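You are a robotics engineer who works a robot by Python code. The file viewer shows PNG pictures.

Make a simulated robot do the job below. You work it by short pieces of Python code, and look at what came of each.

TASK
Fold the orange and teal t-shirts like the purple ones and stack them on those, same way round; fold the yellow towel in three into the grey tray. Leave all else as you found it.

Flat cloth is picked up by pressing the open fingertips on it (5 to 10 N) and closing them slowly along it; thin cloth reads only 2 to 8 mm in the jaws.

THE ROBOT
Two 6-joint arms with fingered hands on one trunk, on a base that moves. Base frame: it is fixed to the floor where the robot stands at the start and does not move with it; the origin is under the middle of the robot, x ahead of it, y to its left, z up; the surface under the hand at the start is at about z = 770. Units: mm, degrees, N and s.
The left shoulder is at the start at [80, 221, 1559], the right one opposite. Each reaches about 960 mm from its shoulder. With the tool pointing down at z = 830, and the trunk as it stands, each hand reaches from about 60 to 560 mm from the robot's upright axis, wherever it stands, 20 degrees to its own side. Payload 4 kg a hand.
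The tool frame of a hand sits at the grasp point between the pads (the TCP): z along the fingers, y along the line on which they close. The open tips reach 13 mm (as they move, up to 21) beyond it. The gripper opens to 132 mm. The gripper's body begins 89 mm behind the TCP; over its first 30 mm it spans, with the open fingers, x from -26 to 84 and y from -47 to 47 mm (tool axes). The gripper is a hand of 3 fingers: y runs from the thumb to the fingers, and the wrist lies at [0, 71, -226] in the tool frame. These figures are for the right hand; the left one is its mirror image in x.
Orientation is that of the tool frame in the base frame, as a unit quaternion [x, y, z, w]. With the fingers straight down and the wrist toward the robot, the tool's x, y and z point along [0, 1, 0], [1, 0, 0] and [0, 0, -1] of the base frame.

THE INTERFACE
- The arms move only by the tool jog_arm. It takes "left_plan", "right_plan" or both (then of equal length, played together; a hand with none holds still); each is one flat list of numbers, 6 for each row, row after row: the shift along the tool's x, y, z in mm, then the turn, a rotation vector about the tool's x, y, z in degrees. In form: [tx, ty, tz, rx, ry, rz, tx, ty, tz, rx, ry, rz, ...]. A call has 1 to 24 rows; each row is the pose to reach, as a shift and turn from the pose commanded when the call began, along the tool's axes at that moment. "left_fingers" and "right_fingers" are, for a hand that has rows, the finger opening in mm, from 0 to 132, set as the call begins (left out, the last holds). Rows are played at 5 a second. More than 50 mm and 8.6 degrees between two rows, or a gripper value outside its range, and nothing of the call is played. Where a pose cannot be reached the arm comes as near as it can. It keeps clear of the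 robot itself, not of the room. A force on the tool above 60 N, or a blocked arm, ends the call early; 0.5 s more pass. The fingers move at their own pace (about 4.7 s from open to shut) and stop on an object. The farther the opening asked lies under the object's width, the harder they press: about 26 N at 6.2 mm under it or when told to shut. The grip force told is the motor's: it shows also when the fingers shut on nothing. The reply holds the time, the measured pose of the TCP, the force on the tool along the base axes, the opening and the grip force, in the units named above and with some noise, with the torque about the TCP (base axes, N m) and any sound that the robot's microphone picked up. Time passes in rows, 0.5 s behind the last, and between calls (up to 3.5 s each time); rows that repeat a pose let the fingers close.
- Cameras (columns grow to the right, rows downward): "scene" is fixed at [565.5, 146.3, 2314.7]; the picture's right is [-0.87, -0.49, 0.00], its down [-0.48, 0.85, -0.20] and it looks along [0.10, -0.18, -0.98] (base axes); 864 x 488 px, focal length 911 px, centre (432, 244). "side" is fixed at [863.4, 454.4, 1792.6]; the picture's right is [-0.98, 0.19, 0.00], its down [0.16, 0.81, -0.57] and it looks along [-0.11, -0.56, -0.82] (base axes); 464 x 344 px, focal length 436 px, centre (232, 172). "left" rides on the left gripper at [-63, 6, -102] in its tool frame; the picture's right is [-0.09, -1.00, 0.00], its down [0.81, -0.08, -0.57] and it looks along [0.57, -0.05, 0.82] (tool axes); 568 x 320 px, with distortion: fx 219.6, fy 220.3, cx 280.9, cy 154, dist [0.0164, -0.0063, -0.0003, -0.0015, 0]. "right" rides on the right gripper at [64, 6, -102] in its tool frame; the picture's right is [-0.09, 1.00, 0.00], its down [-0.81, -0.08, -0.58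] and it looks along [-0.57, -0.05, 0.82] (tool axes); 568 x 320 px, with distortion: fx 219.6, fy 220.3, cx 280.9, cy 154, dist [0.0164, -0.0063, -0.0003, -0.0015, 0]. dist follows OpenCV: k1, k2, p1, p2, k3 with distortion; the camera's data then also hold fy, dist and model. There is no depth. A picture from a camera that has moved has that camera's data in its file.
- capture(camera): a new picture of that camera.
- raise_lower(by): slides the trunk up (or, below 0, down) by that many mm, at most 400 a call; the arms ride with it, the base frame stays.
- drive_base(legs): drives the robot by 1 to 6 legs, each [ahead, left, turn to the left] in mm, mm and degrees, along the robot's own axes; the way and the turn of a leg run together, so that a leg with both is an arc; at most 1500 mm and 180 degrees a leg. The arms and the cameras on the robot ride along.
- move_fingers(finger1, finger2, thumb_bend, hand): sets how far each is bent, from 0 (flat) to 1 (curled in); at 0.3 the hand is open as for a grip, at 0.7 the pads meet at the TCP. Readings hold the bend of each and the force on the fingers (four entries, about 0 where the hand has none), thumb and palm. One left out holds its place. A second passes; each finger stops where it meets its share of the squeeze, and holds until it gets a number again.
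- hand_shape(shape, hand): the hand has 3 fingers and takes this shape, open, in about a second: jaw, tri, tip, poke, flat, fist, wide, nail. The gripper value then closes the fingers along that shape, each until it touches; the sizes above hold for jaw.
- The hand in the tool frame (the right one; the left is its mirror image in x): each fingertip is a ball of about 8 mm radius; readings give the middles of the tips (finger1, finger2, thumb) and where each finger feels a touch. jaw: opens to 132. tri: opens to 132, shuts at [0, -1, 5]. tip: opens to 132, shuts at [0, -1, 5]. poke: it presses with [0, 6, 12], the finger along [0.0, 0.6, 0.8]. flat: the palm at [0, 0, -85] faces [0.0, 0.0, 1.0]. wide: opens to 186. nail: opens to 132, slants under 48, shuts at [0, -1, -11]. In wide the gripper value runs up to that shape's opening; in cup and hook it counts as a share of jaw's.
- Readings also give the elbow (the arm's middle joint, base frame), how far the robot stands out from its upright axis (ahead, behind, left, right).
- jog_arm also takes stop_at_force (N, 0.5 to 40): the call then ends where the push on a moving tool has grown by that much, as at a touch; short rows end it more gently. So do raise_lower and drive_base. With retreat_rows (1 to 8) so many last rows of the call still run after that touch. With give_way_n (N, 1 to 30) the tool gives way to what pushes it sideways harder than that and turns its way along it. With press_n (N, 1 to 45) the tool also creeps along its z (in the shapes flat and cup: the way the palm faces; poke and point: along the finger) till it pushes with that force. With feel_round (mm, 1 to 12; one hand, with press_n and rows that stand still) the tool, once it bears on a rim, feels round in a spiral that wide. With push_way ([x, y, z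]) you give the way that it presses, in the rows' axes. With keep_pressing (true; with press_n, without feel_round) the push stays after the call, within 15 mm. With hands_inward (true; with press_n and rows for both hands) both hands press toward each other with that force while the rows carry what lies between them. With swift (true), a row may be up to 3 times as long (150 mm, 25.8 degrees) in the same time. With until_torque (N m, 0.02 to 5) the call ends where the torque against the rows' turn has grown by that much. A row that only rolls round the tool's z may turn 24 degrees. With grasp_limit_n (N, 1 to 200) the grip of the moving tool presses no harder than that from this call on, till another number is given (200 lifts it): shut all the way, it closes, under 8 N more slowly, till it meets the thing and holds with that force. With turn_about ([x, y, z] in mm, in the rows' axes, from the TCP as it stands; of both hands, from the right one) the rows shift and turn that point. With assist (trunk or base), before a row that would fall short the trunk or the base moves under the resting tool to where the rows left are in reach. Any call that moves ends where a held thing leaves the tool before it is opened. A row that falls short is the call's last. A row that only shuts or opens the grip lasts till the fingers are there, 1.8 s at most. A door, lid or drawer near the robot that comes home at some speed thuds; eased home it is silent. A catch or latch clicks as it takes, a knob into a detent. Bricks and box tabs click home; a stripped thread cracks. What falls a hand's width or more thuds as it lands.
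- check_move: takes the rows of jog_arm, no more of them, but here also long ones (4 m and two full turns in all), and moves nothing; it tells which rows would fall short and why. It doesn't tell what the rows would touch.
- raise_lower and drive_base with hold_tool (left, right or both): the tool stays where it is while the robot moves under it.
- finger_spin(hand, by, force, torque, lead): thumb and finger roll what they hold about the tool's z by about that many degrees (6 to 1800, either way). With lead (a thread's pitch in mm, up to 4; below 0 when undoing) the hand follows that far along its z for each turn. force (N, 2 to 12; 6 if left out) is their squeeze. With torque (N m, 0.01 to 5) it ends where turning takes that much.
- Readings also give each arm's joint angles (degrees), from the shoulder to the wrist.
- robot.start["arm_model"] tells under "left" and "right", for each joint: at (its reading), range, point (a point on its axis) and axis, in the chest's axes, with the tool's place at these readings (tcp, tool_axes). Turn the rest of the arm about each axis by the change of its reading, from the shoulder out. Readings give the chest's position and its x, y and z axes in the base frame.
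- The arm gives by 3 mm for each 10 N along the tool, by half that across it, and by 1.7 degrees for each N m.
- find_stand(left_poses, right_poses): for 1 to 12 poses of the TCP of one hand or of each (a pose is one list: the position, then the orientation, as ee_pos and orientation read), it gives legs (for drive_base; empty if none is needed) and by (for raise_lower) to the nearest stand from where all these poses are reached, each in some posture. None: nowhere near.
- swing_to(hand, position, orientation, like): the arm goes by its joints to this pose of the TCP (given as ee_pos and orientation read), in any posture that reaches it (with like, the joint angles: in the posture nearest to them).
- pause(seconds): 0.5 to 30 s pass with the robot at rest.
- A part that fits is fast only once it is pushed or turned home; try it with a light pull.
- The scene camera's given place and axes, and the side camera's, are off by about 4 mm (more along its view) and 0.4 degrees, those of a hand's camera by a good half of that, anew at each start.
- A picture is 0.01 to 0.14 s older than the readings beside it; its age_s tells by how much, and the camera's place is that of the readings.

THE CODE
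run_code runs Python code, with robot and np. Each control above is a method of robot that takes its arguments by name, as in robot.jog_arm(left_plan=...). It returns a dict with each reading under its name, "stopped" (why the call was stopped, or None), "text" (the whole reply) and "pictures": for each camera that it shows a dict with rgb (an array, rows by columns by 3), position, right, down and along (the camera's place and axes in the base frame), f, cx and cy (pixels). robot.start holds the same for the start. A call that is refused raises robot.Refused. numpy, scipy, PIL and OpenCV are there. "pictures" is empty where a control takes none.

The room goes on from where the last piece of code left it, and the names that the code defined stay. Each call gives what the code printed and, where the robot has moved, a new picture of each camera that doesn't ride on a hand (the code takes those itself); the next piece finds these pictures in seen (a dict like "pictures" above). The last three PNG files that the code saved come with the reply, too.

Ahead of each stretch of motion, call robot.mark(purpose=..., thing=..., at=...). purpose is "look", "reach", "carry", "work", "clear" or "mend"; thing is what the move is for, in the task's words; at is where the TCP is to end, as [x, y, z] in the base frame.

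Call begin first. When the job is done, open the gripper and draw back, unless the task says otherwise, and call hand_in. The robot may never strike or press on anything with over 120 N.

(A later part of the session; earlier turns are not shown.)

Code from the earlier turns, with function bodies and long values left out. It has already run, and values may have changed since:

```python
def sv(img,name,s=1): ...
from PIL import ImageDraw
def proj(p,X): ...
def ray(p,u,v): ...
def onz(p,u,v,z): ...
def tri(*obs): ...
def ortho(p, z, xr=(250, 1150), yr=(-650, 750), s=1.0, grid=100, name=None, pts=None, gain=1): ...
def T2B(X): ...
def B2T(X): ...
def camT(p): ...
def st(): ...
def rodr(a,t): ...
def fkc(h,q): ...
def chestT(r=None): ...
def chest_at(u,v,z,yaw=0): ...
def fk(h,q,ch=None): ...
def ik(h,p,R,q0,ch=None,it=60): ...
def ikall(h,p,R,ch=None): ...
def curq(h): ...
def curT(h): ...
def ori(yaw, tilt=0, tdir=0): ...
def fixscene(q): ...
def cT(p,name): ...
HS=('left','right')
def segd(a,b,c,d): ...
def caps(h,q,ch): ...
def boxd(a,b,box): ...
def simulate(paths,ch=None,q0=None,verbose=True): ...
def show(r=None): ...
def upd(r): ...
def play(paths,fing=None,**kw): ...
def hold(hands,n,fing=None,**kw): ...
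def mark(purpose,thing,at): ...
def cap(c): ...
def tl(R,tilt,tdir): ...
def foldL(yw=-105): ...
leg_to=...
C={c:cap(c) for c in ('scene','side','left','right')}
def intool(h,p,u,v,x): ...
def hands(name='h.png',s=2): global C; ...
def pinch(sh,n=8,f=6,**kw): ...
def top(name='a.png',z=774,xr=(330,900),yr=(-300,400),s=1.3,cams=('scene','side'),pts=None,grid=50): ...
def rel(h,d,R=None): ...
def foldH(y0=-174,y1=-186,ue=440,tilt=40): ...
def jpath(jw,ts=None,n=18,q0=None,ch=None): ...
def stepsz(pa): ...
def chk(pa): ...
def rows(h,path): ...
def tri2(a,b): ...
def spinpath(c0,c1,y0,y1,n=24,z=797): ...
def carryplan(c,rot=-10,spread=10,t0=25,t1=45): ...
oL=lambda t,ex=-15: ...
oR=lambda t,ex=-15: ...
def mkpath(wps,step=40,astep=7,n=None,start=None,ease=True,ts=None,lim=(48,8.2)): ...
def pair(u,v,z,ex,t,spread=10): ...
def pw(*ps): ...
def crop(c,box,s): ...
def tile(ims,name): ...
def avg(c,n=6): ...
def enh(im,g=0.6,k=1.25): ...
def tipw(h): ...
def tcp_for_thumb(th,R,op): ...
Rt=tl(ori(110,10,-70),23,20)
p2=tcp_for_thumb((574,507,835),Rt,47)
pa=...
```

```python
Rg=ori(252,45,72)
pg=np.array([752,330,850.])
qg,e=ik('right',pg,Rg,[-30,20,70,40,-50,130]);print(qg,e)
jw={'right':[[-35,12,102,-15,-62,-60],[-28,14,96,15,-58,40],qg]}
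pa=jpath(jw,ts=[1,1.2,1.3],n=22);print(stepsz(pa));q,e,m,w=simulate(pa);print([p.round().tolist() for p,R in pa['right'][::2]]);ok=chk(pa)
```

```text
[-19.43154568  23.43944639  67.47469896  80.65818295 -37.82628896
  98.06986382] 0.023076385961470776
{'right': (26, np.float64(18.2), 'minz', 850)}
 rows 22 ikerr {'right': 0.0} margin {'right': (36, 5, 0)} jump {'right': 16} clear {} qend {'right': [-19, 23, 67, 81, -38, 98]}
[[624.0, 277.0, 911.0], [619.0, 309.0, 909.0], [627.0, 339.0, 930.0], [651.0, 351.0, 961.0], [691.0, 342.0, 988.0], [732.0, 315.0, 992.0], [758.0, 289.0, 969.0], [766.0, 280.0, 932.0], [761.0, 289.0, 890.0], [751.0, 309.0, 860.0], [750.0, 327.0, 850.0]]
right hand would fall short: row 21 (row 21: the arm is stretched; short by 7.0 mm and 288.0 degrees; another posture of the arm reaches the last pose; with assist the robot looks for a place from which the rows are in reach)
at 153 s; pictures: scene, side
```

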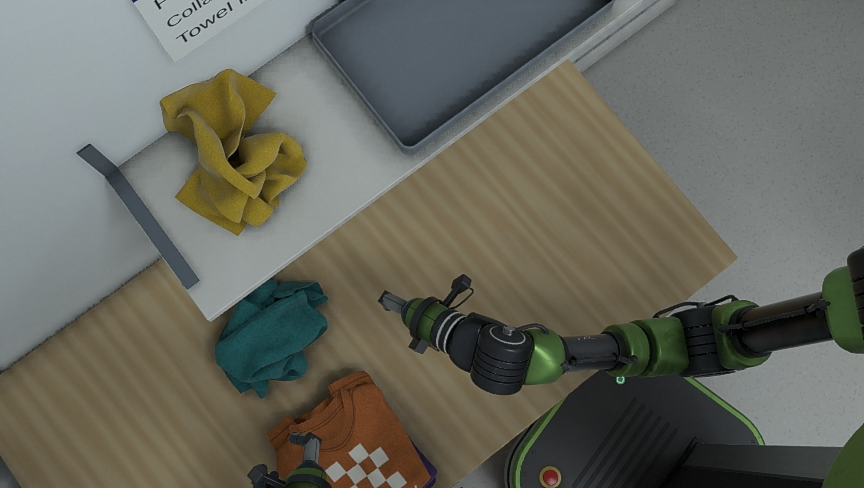

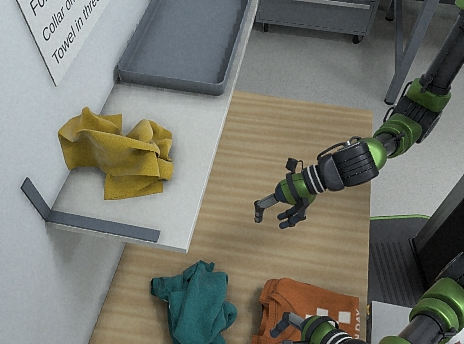

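```python
def play2(pa,k,fing=None,**kw):
    a={h:pa[h][:k] for h in pa};b={h:pa[h][k:] for h in pa}
    if not chk(a):return None
    r=play(a,fing=fing,**kw)
    if r['stopped'] or not chk(b):return r
    return play(b,**kw)
mark('reach','teal t-shirt',(768,385,828))
r=play2(pa,12,swift=True);show();hands()
```

```text
every row is in reach
every row is in reach
left T [574.4 544.7 899.8] z [ 0.55  0.04 -0.83] yaw 105 F [ 0.4 -0.6 -0.2] gap 46.8 grip 0.1 ff [0.0, 0.0, 0.1, 0.1, 0.1, 0.0] tips [[-11.8, 31.9, 4.6], [11.2, 32.1, 6.3], [0.2, -31.9, 4.3]] q [35, 14, 102, 60, -108, 69]
right T [752.2 329.8 849.2] z [ 0.22  0.67 -0.71] yaw -108 F [ 0.5  0.  -1.4] gap 43.5 grip 0.0 ff [0.0, 0.0, 0.0, 0.0, 0.1, 0.1] tips [[11.9, 30.0, 4.8], [-11.5, 29.5, 6.6], [0.7, -30.5, 4.0]] q [-20, 23, 69, 80, -38, 99]
t 158.8 chest [ 124.   26. 1320.] head 15.2 stopped None
at 159 s; pictures: scene, side, h.png
```

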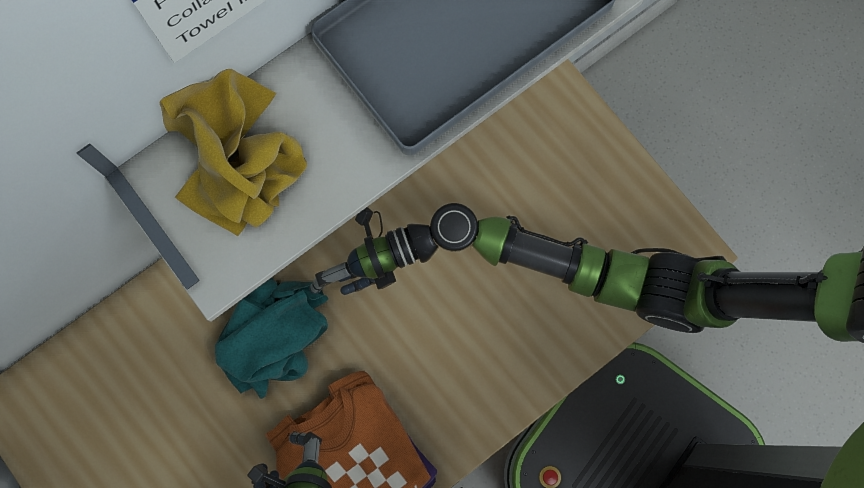

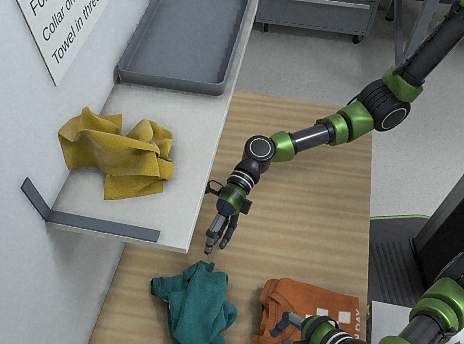

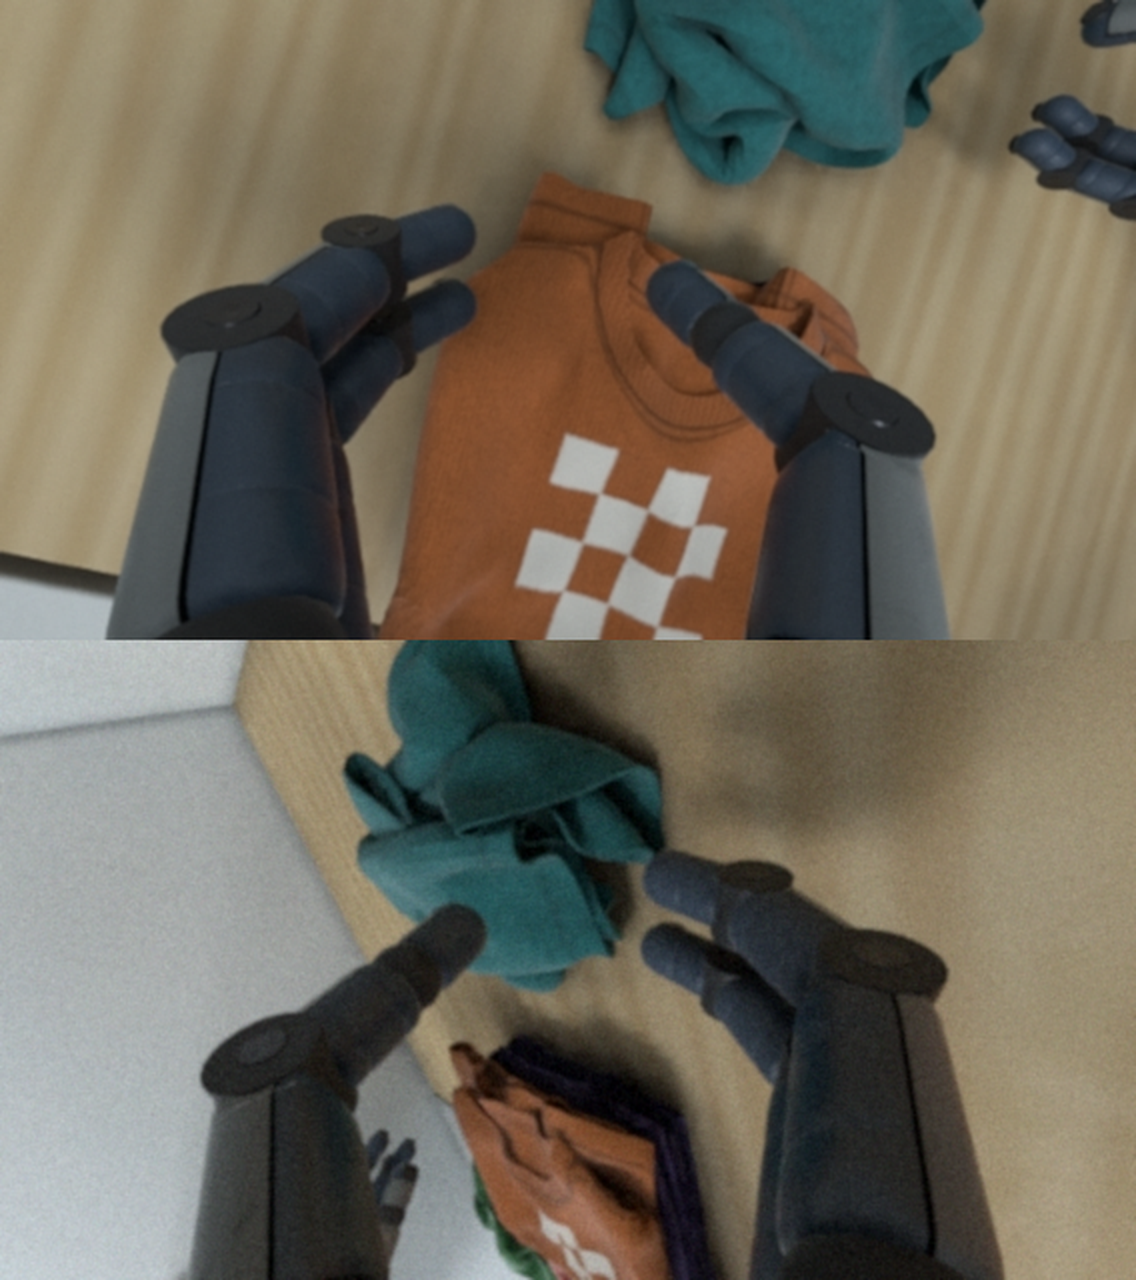

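```python
C['right']=avg('right',8)
im=enh(crop('right',(170,30,350,185),6));D=ImageDraw.Draw(im)
for X in ((774,370,831),(760,374,825),(745,374,815),(708,373,795)):
    u,v=proj(C['right'],np.array(X,float));u=(u+.5-170)*6;v=(v+.5-30)*6;D.ellipse([u-5,v-5,u+5,v+5],outline='red');D.text((u+6,v),str(X),fill='yellow')
im.save('a.png')
```

```text
at 159 s; pictures: a.png
```

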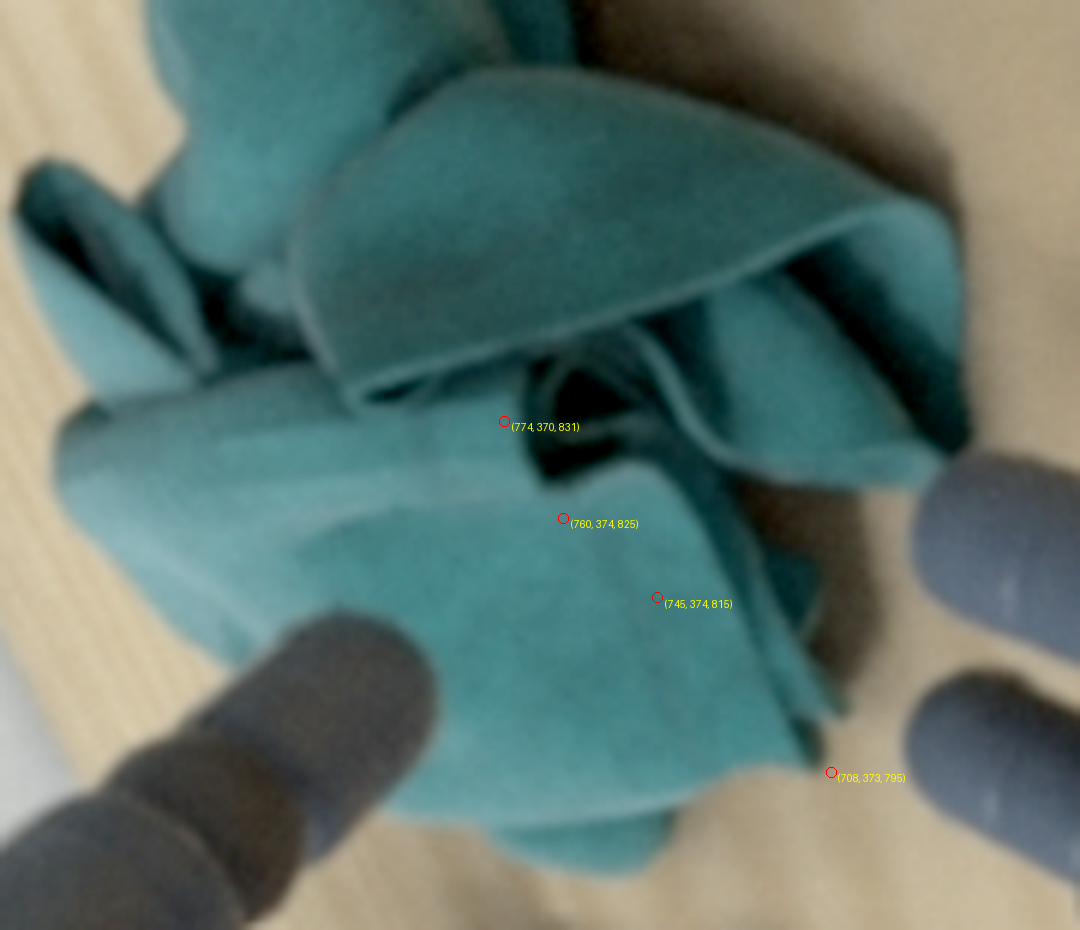

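```python
pa=mkpath({'right':[((755,362,833),Rg),((761,388,829),Rg)]},step=14)
r=play(pa);h1=avg('right',3)
r=hold(['right'],8,fing={'right':0});show();hands();sv(h1['rgb'],'a.png',2)
```

```text
left T [574.4 544.7 899.8] z [ 0.55  0.04 -0.83] yaw 105 F [ 0.3 -0.3  0.4] gap 46.8 grip 0.0 ff [0.1, 0.1, 0.0, 0.0, 0.0, 0.0] tips [[-11.8, 31.9, 4.6], [11.2, 32.1, 6.3], [0.2, -31.9, 4.3]] q [35, 14, 102, 60, -108, 69]
right T [761.3 388.6 829. ] z [ 0.22  0.67 -0.71] yaw -108 F [ 0.3  0.4 -1.6] gap 0.0 grip 25.9 ff [0.0, 0.0, 0.0, 0.0, 0.0, 0.0] tips [[12.5, 5.8, 5.3], [-12.2, -1.7, 4.4], [0.3, -4.1, 2.6]] q [-24, 32, 51, 92, -33, 84]
t 164.8 chest [ 124.   26. 1320.] head 15.2 stopped None
at 165 s; pictures: scene, side, h.png, a.png
```

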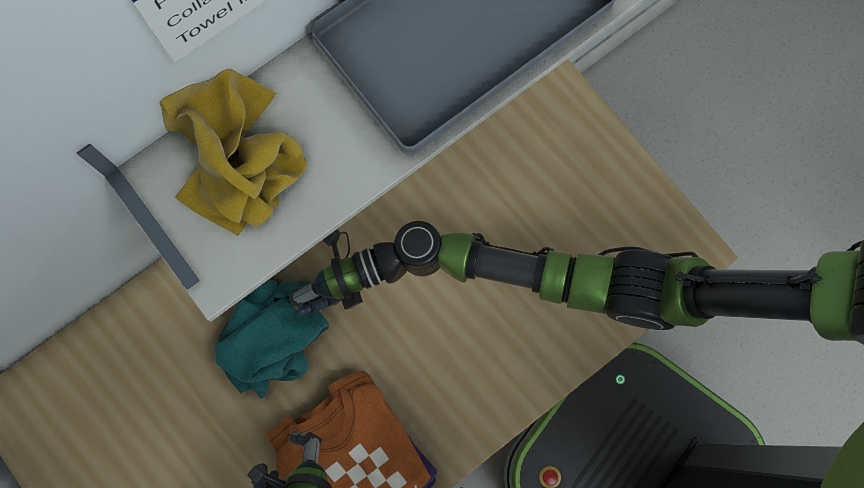

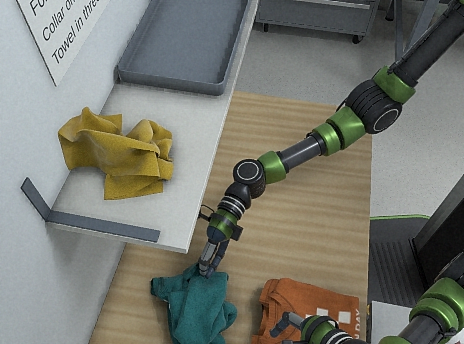

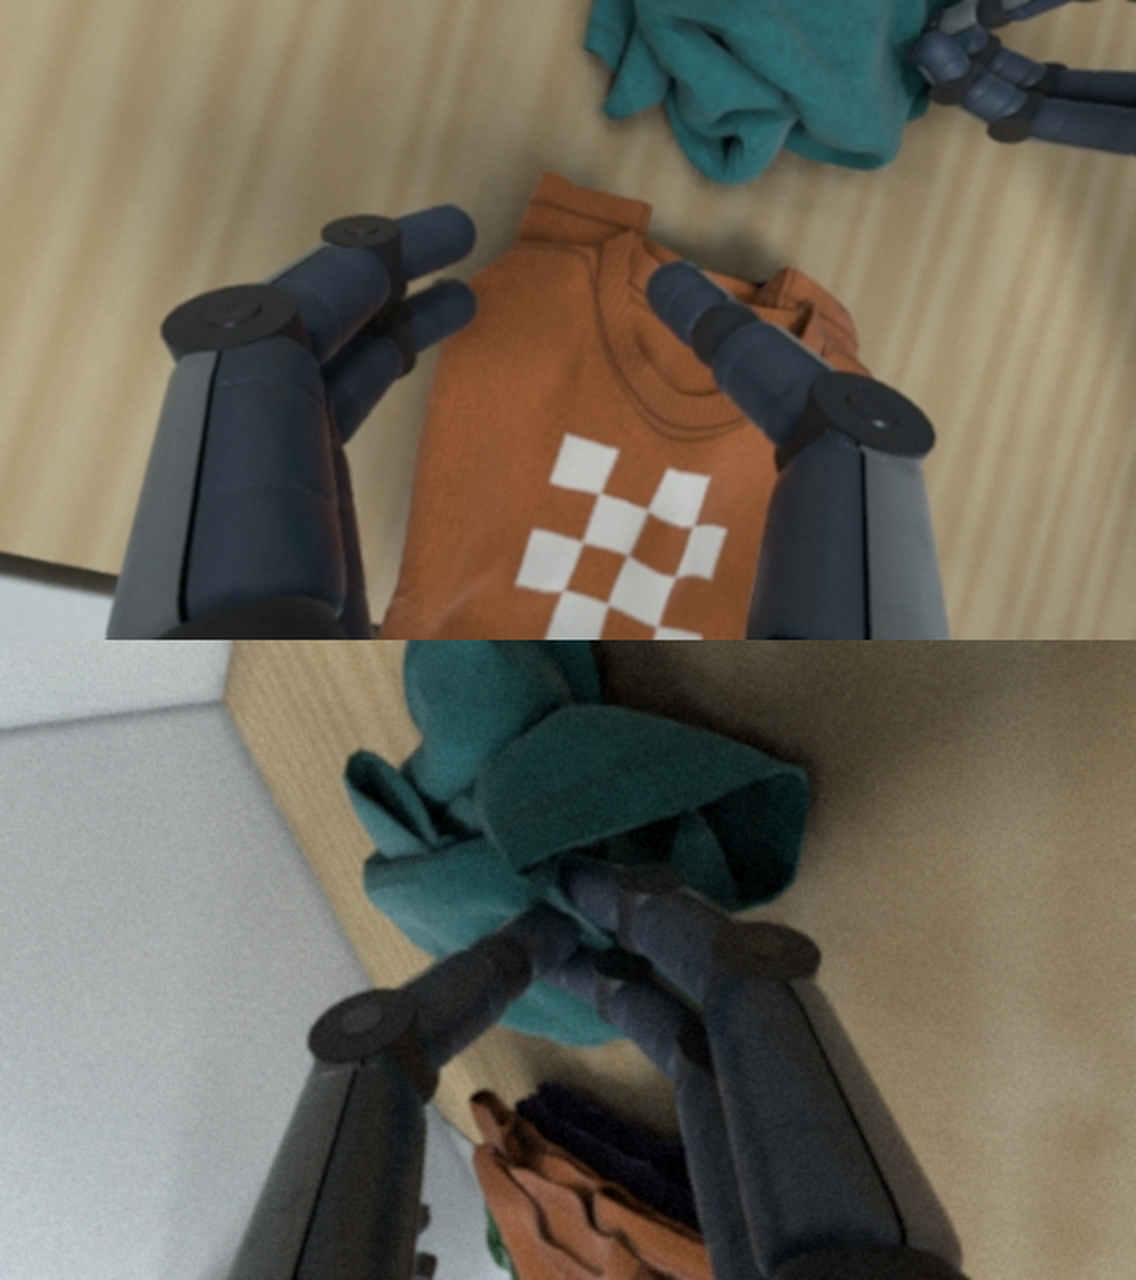

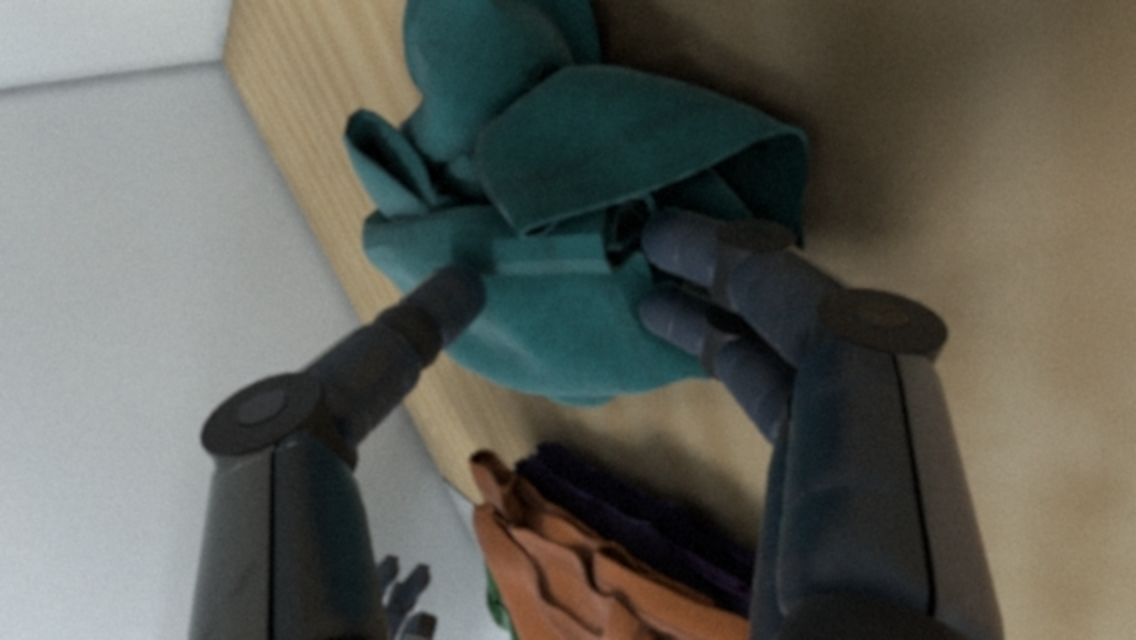

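```python
mark('carry','teal t-shirt',(590,-20,1340))
pa=mkpath({'right':[((752,320,875),ori(250,43,70)),((725,190,940),ori(240,40,55)),((690,80,1010),ori(228,38,40))]},step=32);q,_,_,_=simulate(pa)
if chk(pa):
    r=play(pa);show();hands()
```

```text
rows 13 ikerr {'right': 0.2} margin {'right': (15, 2, 12)} jump {'right': 10} clear {('right', 'shelf'): (50, 'cam', 11)} qend {'right': [-6, -1, 132, 28, -58, 154]}
every row is in reach
left T [574.4 544.4 900. ] z [ 0.55  0.04 -0.83] yaw 105 F [ 0.2 -0.1 -0.5] gap 46.8 grip 0.1 ff [0.0, 0.0, 0.0, 0.1, 0.1, 0.0] tips [[-11.8, 31.9, 4.6], [11.2, 32.1, 6.3], [0.2, -31.9, 4.3]] q [35, 14, 102, 60, -108, 69]
right T [ 689.3   78.7 1008.6] z [ 0.47  0.4  -0.79] yaw -130 F [ 0.2  1.1 -2.9] gap 0.0 grip 25.4 ff [0.0, 0.1, 0.0, 0.0, 0.0, 0.0] tips [[12.8, 4.4, 5.5], [-12.2, -1.7, 4.4], [1.0, -3.0, 2.0]] q [-6, -1, 133, 28, -58, 154]
t 168.6 chest [ 124.   25. 1320.] head 15.2 stopped None
at 169 s; pictures: scene, side, h.png
```

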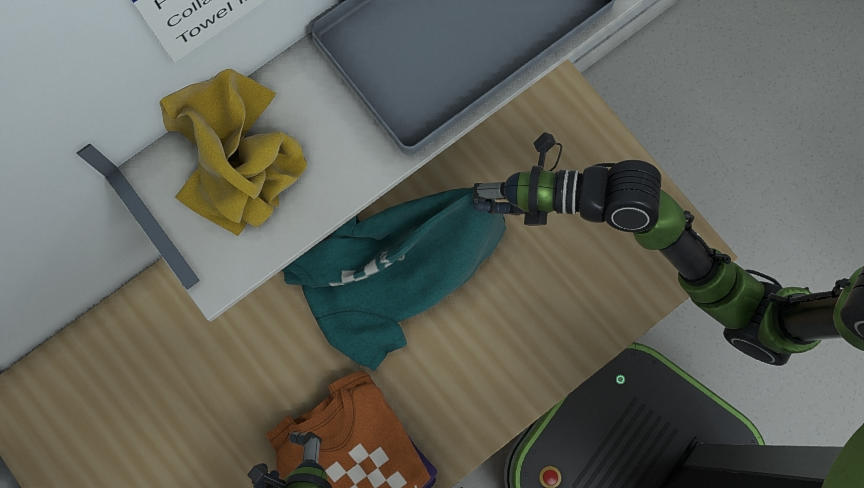

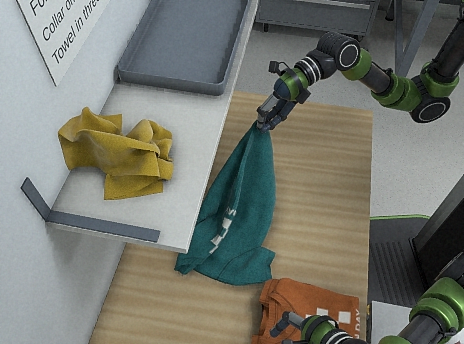

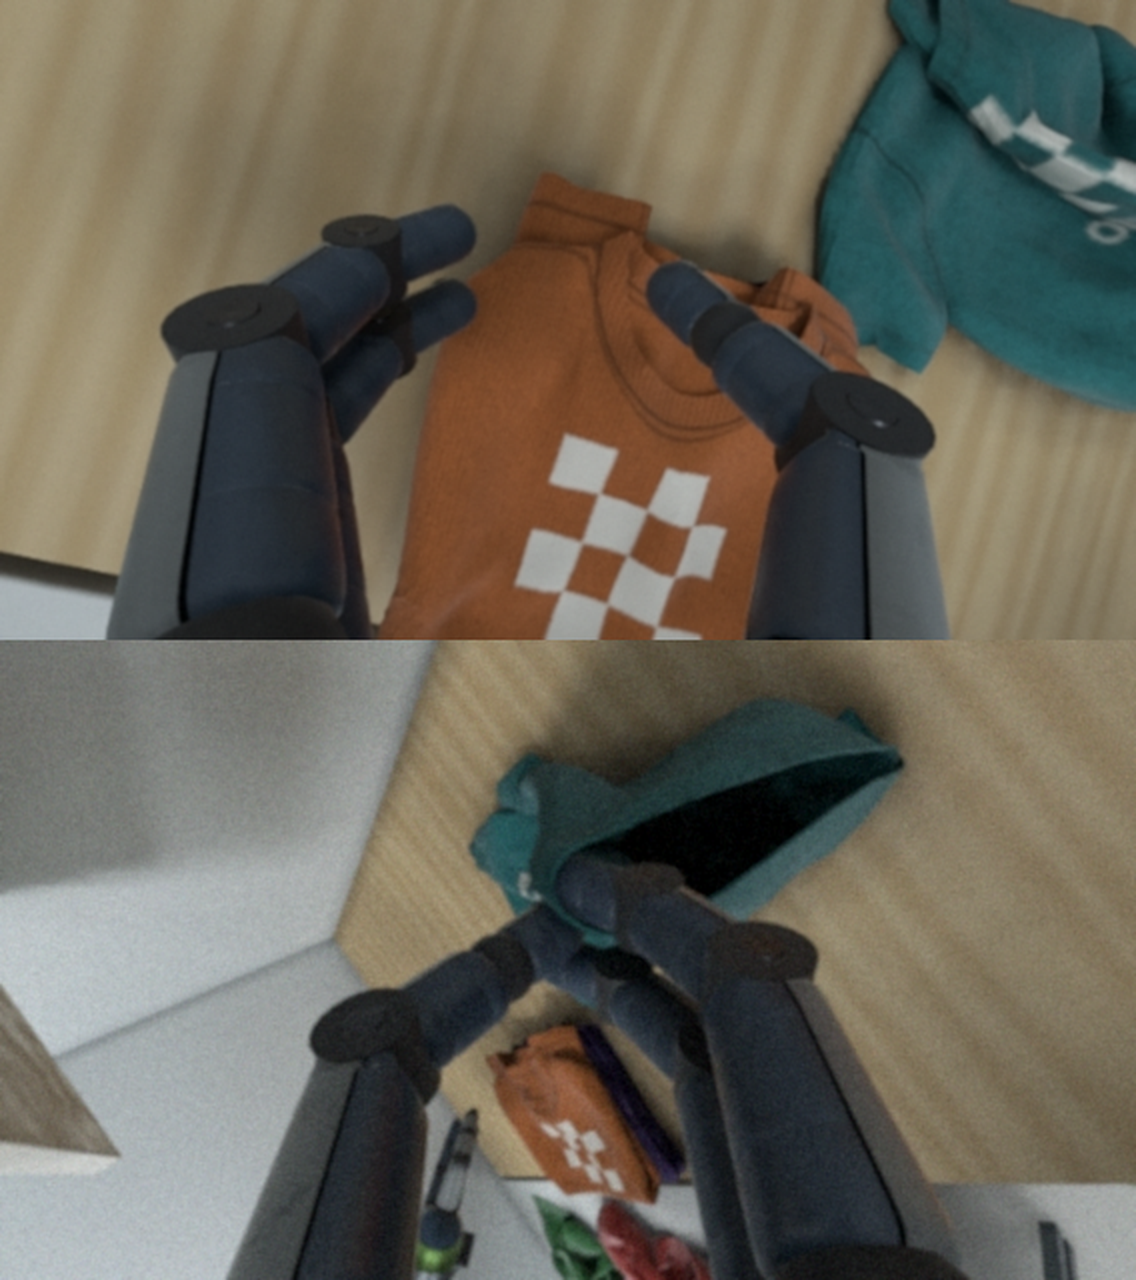

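```python
for c in ('scene','side','right','left'):C[c]=avg(c,4)
tile([enh(crop('scene',(270,150,540,380),3.2)),enh(crop('side',(165,100,305,295),3.8))],'a.png')
tile([enh(crop('right',(225,15,470,170),5))],'b.png')
for z in (775,800,830):print(z,onz(C['right'],451,61,z).round(),proj(C['scene'],onz(C['right'],451,61,z)).round(),proj(C['side'],onz(C['right'],451,61,z)).round())
```

```text
775 [660.  34. 775.] [503. 232.] [270. 170.]
800 [662.  31. 800.] [505. 227.] [270. 164.]
830 [664.  27. 830.] [507. 220.] [270. 156.]
at 170 s; pictures: a.png, b.png
```

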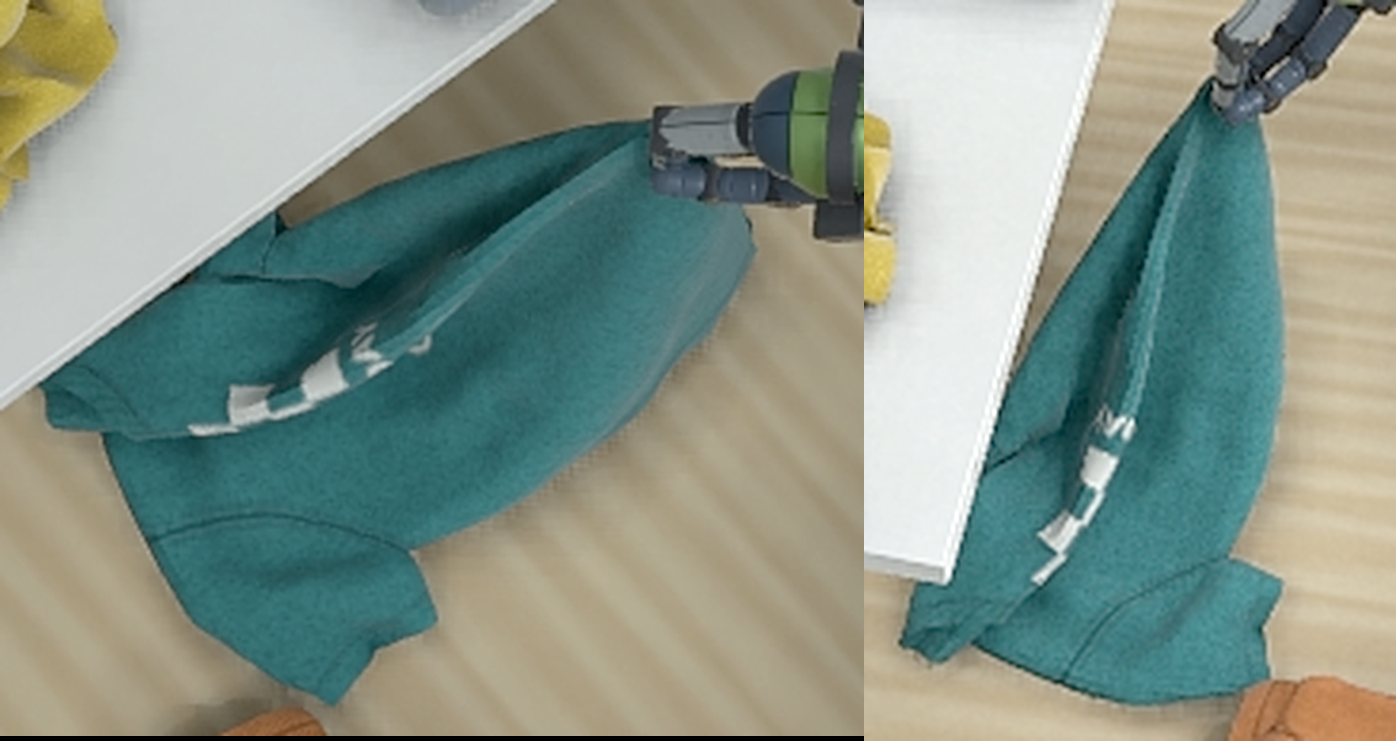

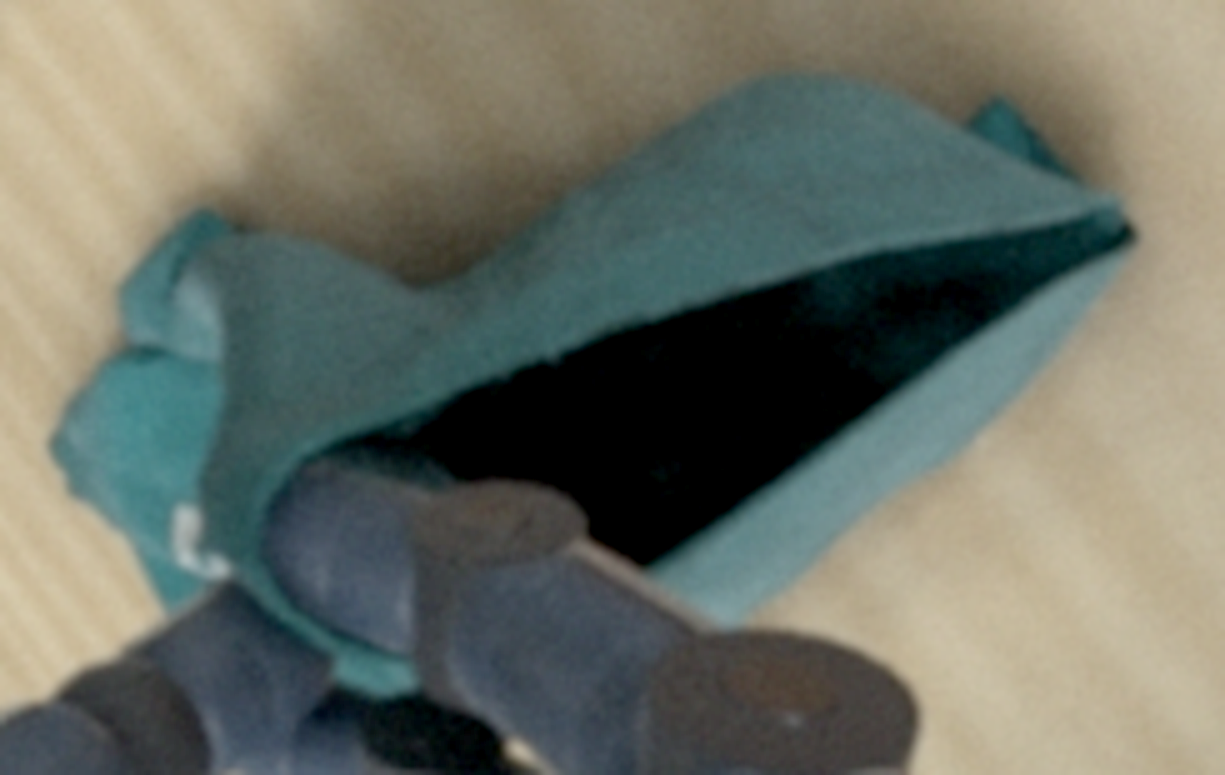

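```python
pa=mkpath({'right':[((620,-20,1010),ori(250,25,65))],'left':[((520,400,905),ori(125,20,15))]},step=30);q,_,_,_=simulate(pa)
if chk(pa):
    r=play(pa,fing={'left':40})
    r=upd(robot.raise_lower(by=160));show();hands()
    tile([enh(crop('scene',(320,130,640,380),2.8)),enh(crop('side',(185,60,345,295),3.2))],'a.png')
```

```text
rows 7 ikerr {'right': 0.3, 'left': 0.3} margin {'right': (10, 2, 4), 'left': (8, 4, 0)} jump {'right': 7, 'left': 6} clear {('right', 'shelf'): (53, 'cam', 0)} qend {'right': [15, 3, 137, 58, -96, 141], 'left': [19, -3, 127, 47, -100, 103]}
every row is in reach
left T [ 519.8  400.5 1063.8] z [ 0.33  0.09 -0.94] yaw 124 F [ 0.2 -0.9 -0.3] gap 40.1 grip 0.2 ff [0.1, 0.0, 0.0, 0.0, 0.1, 0.0] tips [[-11.7, 27.6, 5.0], [12.5, 28.0, 4.6], [-0.2, -28.7, 4.7]] q [19, -3, 128, 47, -100, 103]
right T [ 619.5  -19.7 1169.6] z [ 0.18  0.38 -0.91] yaw -109 F [ 0.4  0.5 -2. ] gap 0.0 grip 25.6 ff [0.1, 0.0, 0.0, 0.1, 0.0, 0.0] tips [[12.8, 4.4, 5.5], [-12.2, -1.7, 4.4], [-0.2, -2.7, 1.9]] q [15, 2, 138, 58, -96, 141]
t 175.2 chest [ 123.   24. 1479.] head 15.2 stopped None
at 176 s; pictures: scene, side, h.png, a.png
```

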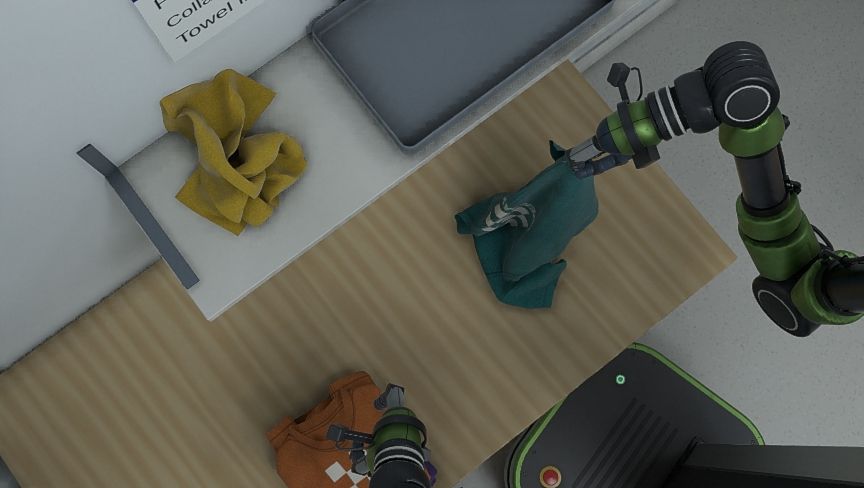

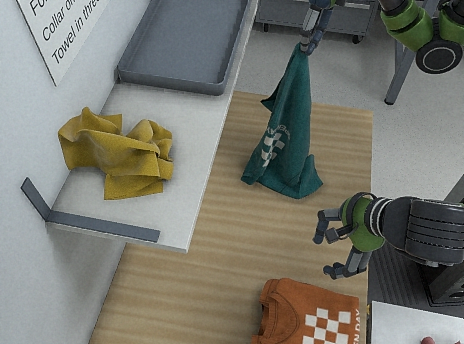

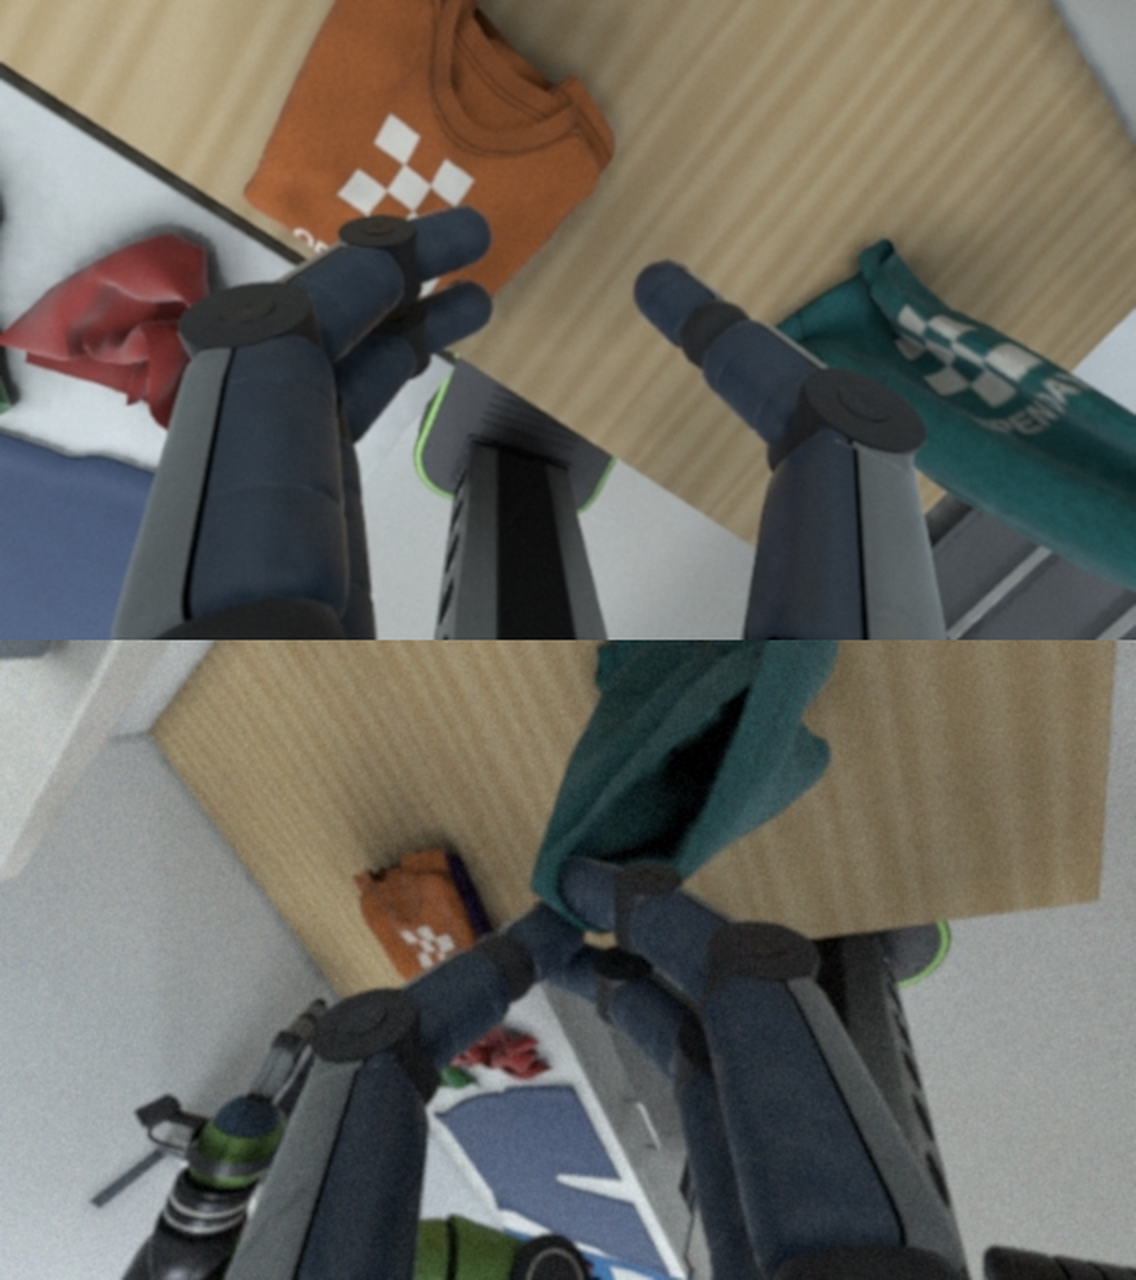

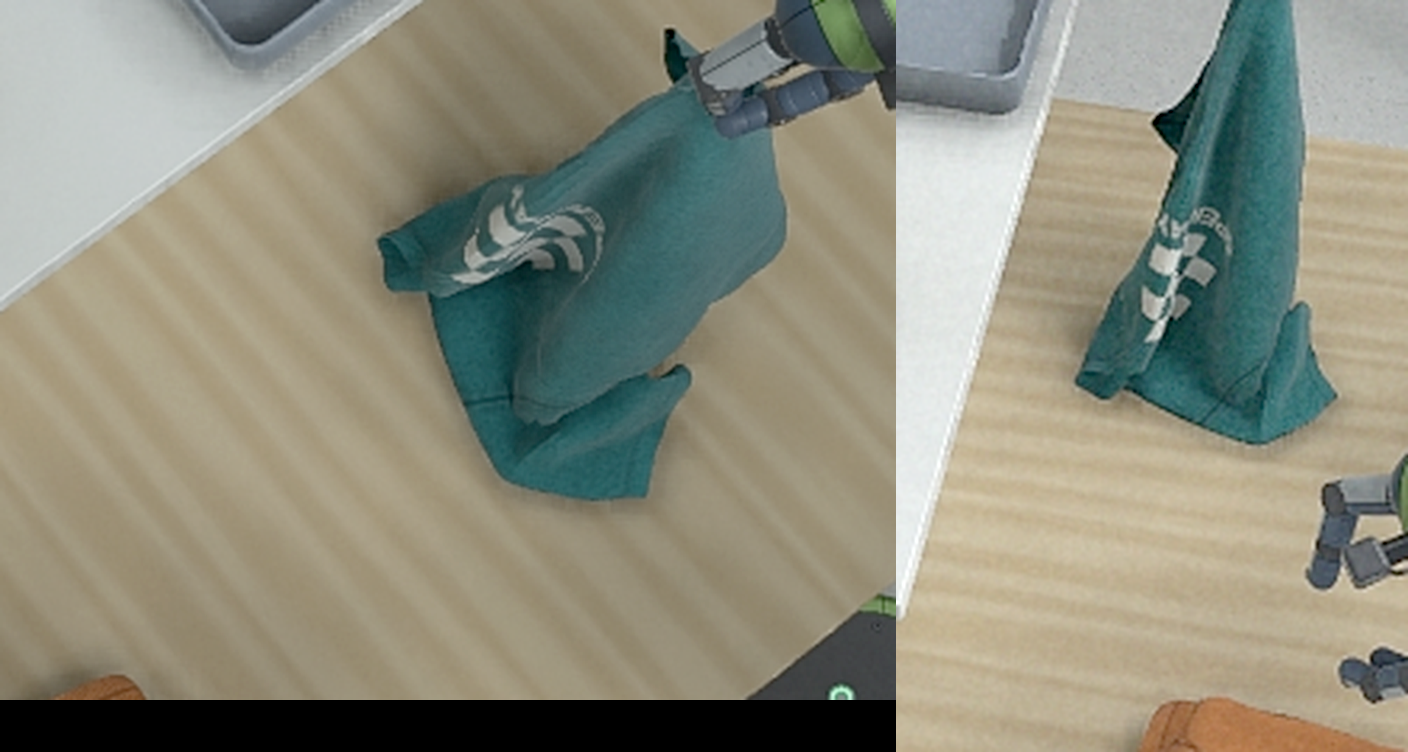

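```python
print('corner',tri((C['scene'],550,141),(C['side'],261,102)))
mark('carry','teal t-shirt',(410,70,1165))
r=upd(robot.drive_base(legs=[leg_to(-20,27,0)]));show()
pa=mkpath({'right':[((415,-60,1168),ori(228,20,45)),((405,75,1165),ori(222,16,42))]},step=25);q,_,_,_=simulate(pa)
if chk(pa):
    r=play(pa);show();hands()
    tile([enh(crop('scene',(420,150,720,420),2.8)),enh(crop('side',(260,60,430,280),3.4))],'a.png')
```

```text
corner (array([714.3, -91.9, 910.9]), [0.1, 0.1])
left T [ 468.2  288.3 1064. ] z [ 0.34  0.01 -0.94] yaw 109 F [ 0.1 -0.3  0.3] gap 40.1 grip 0.0 ff [0.0, 0.0, 0.0, 0.0, 0.0, 0.0] tips [[-11.7, 27.6, 5.0], [12.5, 28.0, 4.6], [-0.2, -28.7, 4.7]] q [19, -3, 128, 47, -100, 103]
right T [ 457.4 -143.2 1169.2] z [ 0.27  0.32 -0.91] yaw -124 F [ 0.3  0.6 -1.2] gap 0.0 grip 26.1 ff [0.0, 0.0, 0.1, 0.1, 0.0, 0.1] tips [[12.8, 4.4, 5.5], [-12.2, -1.7, 4.4], [-0.2, -2.7, 1.9]] q [15, 2, 138, 58, -97, 141]
t 177.9 chest [ -12.   26. 1479.] head 0.3000000000000007 stopped None
 rows 11 ikerr {'right': 18.9} margin {'right': (0, 5, 8)} jump {'right': 7} clear {} qend {'right': [-36, 5, 139, 4, -88, 172]}
right hand would fall short: row 10, 11 (row 10: joint 6 at its end (1 is at the shoulder); short by 21.0 mm and 1.0 degrees; no clear posture reaches the last pose from here; it does with the base 0.0 mm ahead and 100.0 to the left; it does with the tool turned by [-14.0, -5.0, -4.0] degrees about the base axes; with assist the robot looks for a place from which the rows are in reach)
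at 178 s; pictures: scene, side
```

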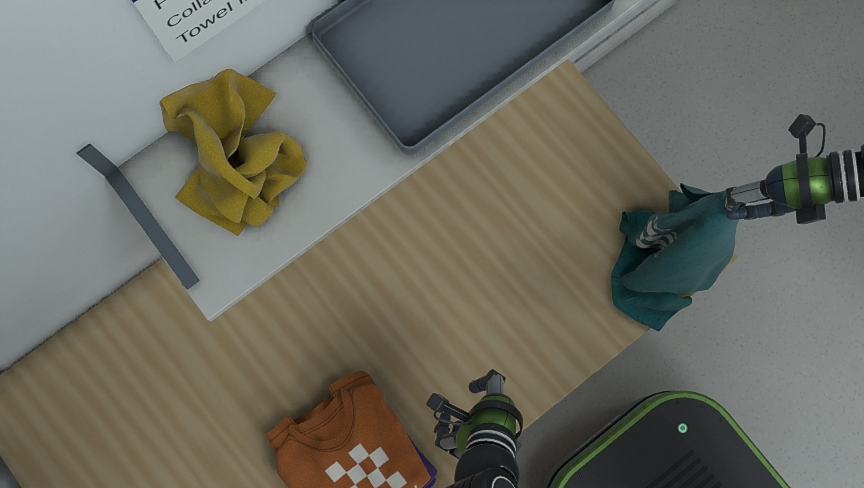

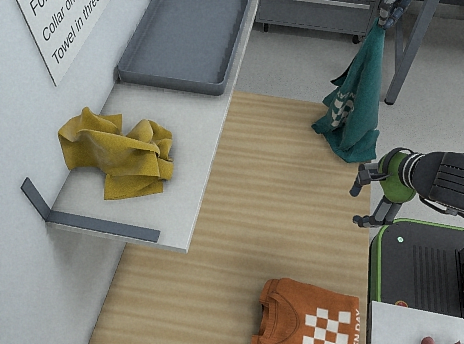

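```python
ch=chest_at(-12,26,1584,0.3)
s0={h:(curT(h)[0]+[0,0,105],curT(h)[1]) for h in HS}
W={'right':[((540,-120,1325),ori(280,40,15)),((610,-100,1340),ori(330,64,5)),((615,-90,1340),ori(375,66,5)),((570,-80,1340),ori(415,48,5)),((530,-70,1340),ori(452,32,5))]}
pa=mkpath(W,start=s0,astep=7.5);simulate(pa,ch)
```

```text
rows 34 ikerr {'right': 78.9} margin {'right': (0, 4, 16)} jump {'right': 9} clear {} qend {'right': [-28, 24, 126, -61, -115, -99]}
at 178 s; pictures: none, as the robot has not moved
```

```python
def twist(R):
    z=R[:,2];ax=np.cross([0,0,-1.],z);s=np.linalg.norm(ax);t=np.degrees(np.arctan2(s,-z[2]))
    Rs=rodr(ax/s,np.radians(t)) if s>1e-6 else np.eye(3);y=(Rs.T@R)[:,1]
    return round(np.degrees(np.arctan2(y[1],y[0]))),round(t),round(np.degrees(np.arctan2(z[1],z[0])))
qs=[]
for p,o,g in (((560,-120,1330),(285,48,12),[0,15,130,50,-105,70]),((640,-100,1340),(355,78,8),[-10,20,120,0,-108,0]),((600,-80,1340),(420,58,8),[-15,20,120,-45,-108,-60]),((540,-70,1340),(455,38,8),[-20,20,125,-50,-108,-100])):
    q,e=ik('right',np.array(p,float),ori(*o),g,ch);qs.append(q);print(q.round(),round(e,1))
pa=jpath({'right':qs},ts=[1.2,1.2,1.1,.8],n=24,ch=ch);simulate(pa,ch)
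print([(p.round().tolist(),twist(R)) for p,R in pa['right'][::2]])
```

```text
[   5.   13.  132.   53. -104.   85.] 0.0
[ -7.  12. 125.   9. -99.  11.] 0.1
[ -22.   19.  125.  -41. -115.  -50.] 0.0
[ -28.   20.  129.  -57. -115.  -95.] 3.4
 rows 24 ikerr {'right': 0.3} margin {'right': (0, 4, 18)} jump {'right': 12} clear {} qend {'right': [-28, 20, 129, -57, -115, -95]}
[([460.0, -145.0, 1279.0], (-121, 25, 45)), ([493.0, -147.0, 1295.0], (-108, 28, 26)), ([530.0, -140.0, 1315.0], (-92, 37, 14)), ([560.0, -120.0, 1330.0], (-75, 48, 12)), ([591.0, -108.0, 1334.0], (-58, 59, 9)), ([624.0, -109.0, 1336.0], (-37, 70, 6)), ([639.0, -102.0, 1339.0], (-10, 77, 7)), ([637.0, -89.0, 1340.0], (20, 76, 11)), ([622.0, -87.0, 1340.0], (42, 68, 9)), ([601.0, -80.0, 1340.0], (59, 58, 8)), ([577.0, -72.0, 1341.0], (77, 50, 9)), ([550.0, -70.0, 1342.0], (92, 41, 8))]
at 178 s; pictures: none, as the robot has not moved
```

```python
r=upd(robot.raise_lower(by=103))
qs=[]
for p,o,g in (((560,-120,1335),(285,48,12),[0,15,130,50,-105,70]),((635,-100,1345),(355,74,8),[-10,20,120,0,-108,0]),((605,-80,1345),(420,65,8),[-15,20,120,-45,-108,-60]),((550,-70,1345),(457,45,8),[-20,20,125,-50,-108,-100])):
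    q,e=ik('right',np.array(p,float),ori(*o),g);qs.append(q)
pa=jpath({'right':qs},ts=[1.2,1.2,1.1,.8],n=24);print(stepsz(pa));simulate(pa)
mark('carry','teal t-shirt',(550,-70,1345))
if chk(pa):
    r=play(pa,swift=True);show();hands()
    tile([enh(crop('scene',(480,40,780,320),2.8)),enh(crop('side',(230,0,400,220),3.4))],'a.png')
```

```text
{'right': (22, np.float64(13.3), 'minz', 1277)}
 rows 24 ikerr {'right': 0.0} margin {'right': (7, 4, 18)} jump {'right': 12} clear {} qend {'right': [-28, 17, 130, -56, -108, -90]}
every row is in reach
left T [ 467.4  288.6 1167.6] z [ 0.34  0.01 -0.94] yaw 109 F [ 0.1 -0.6  0.3] gap 40.1 grip 0.0 ff [0.1, 0.0, 0.1, 0.1, 0.1, 0.1] tips [[-11.7, 27.6, 5.0], [12.5, 28.0, 4.6], [-0.2, -28.7, 4.7]] q [19, -3, 128, 47, -100, 103]
right T [ 551.1  -69.1 1346.1] z [ 0.7   0.1  -0.71] yaw 97 F [ 0.5  1.5 -3.7] gap 0.0 grip 26.0 ff [0.1, 0.0, 0.0, 0.1, 0.1, 0.0] tips [[12.0, 1.7, 4.8], [-12.2, -1.7, 4.4], [-0.5, -0.7, 2.1]] q [-28, 18, 131, -57, -109, -91]
t 187.1 chest [ -13.   27. 1582.] head 0.3000000000000007 stopped None
at 188 s; pictures: scene, side, h.png, a.png
```

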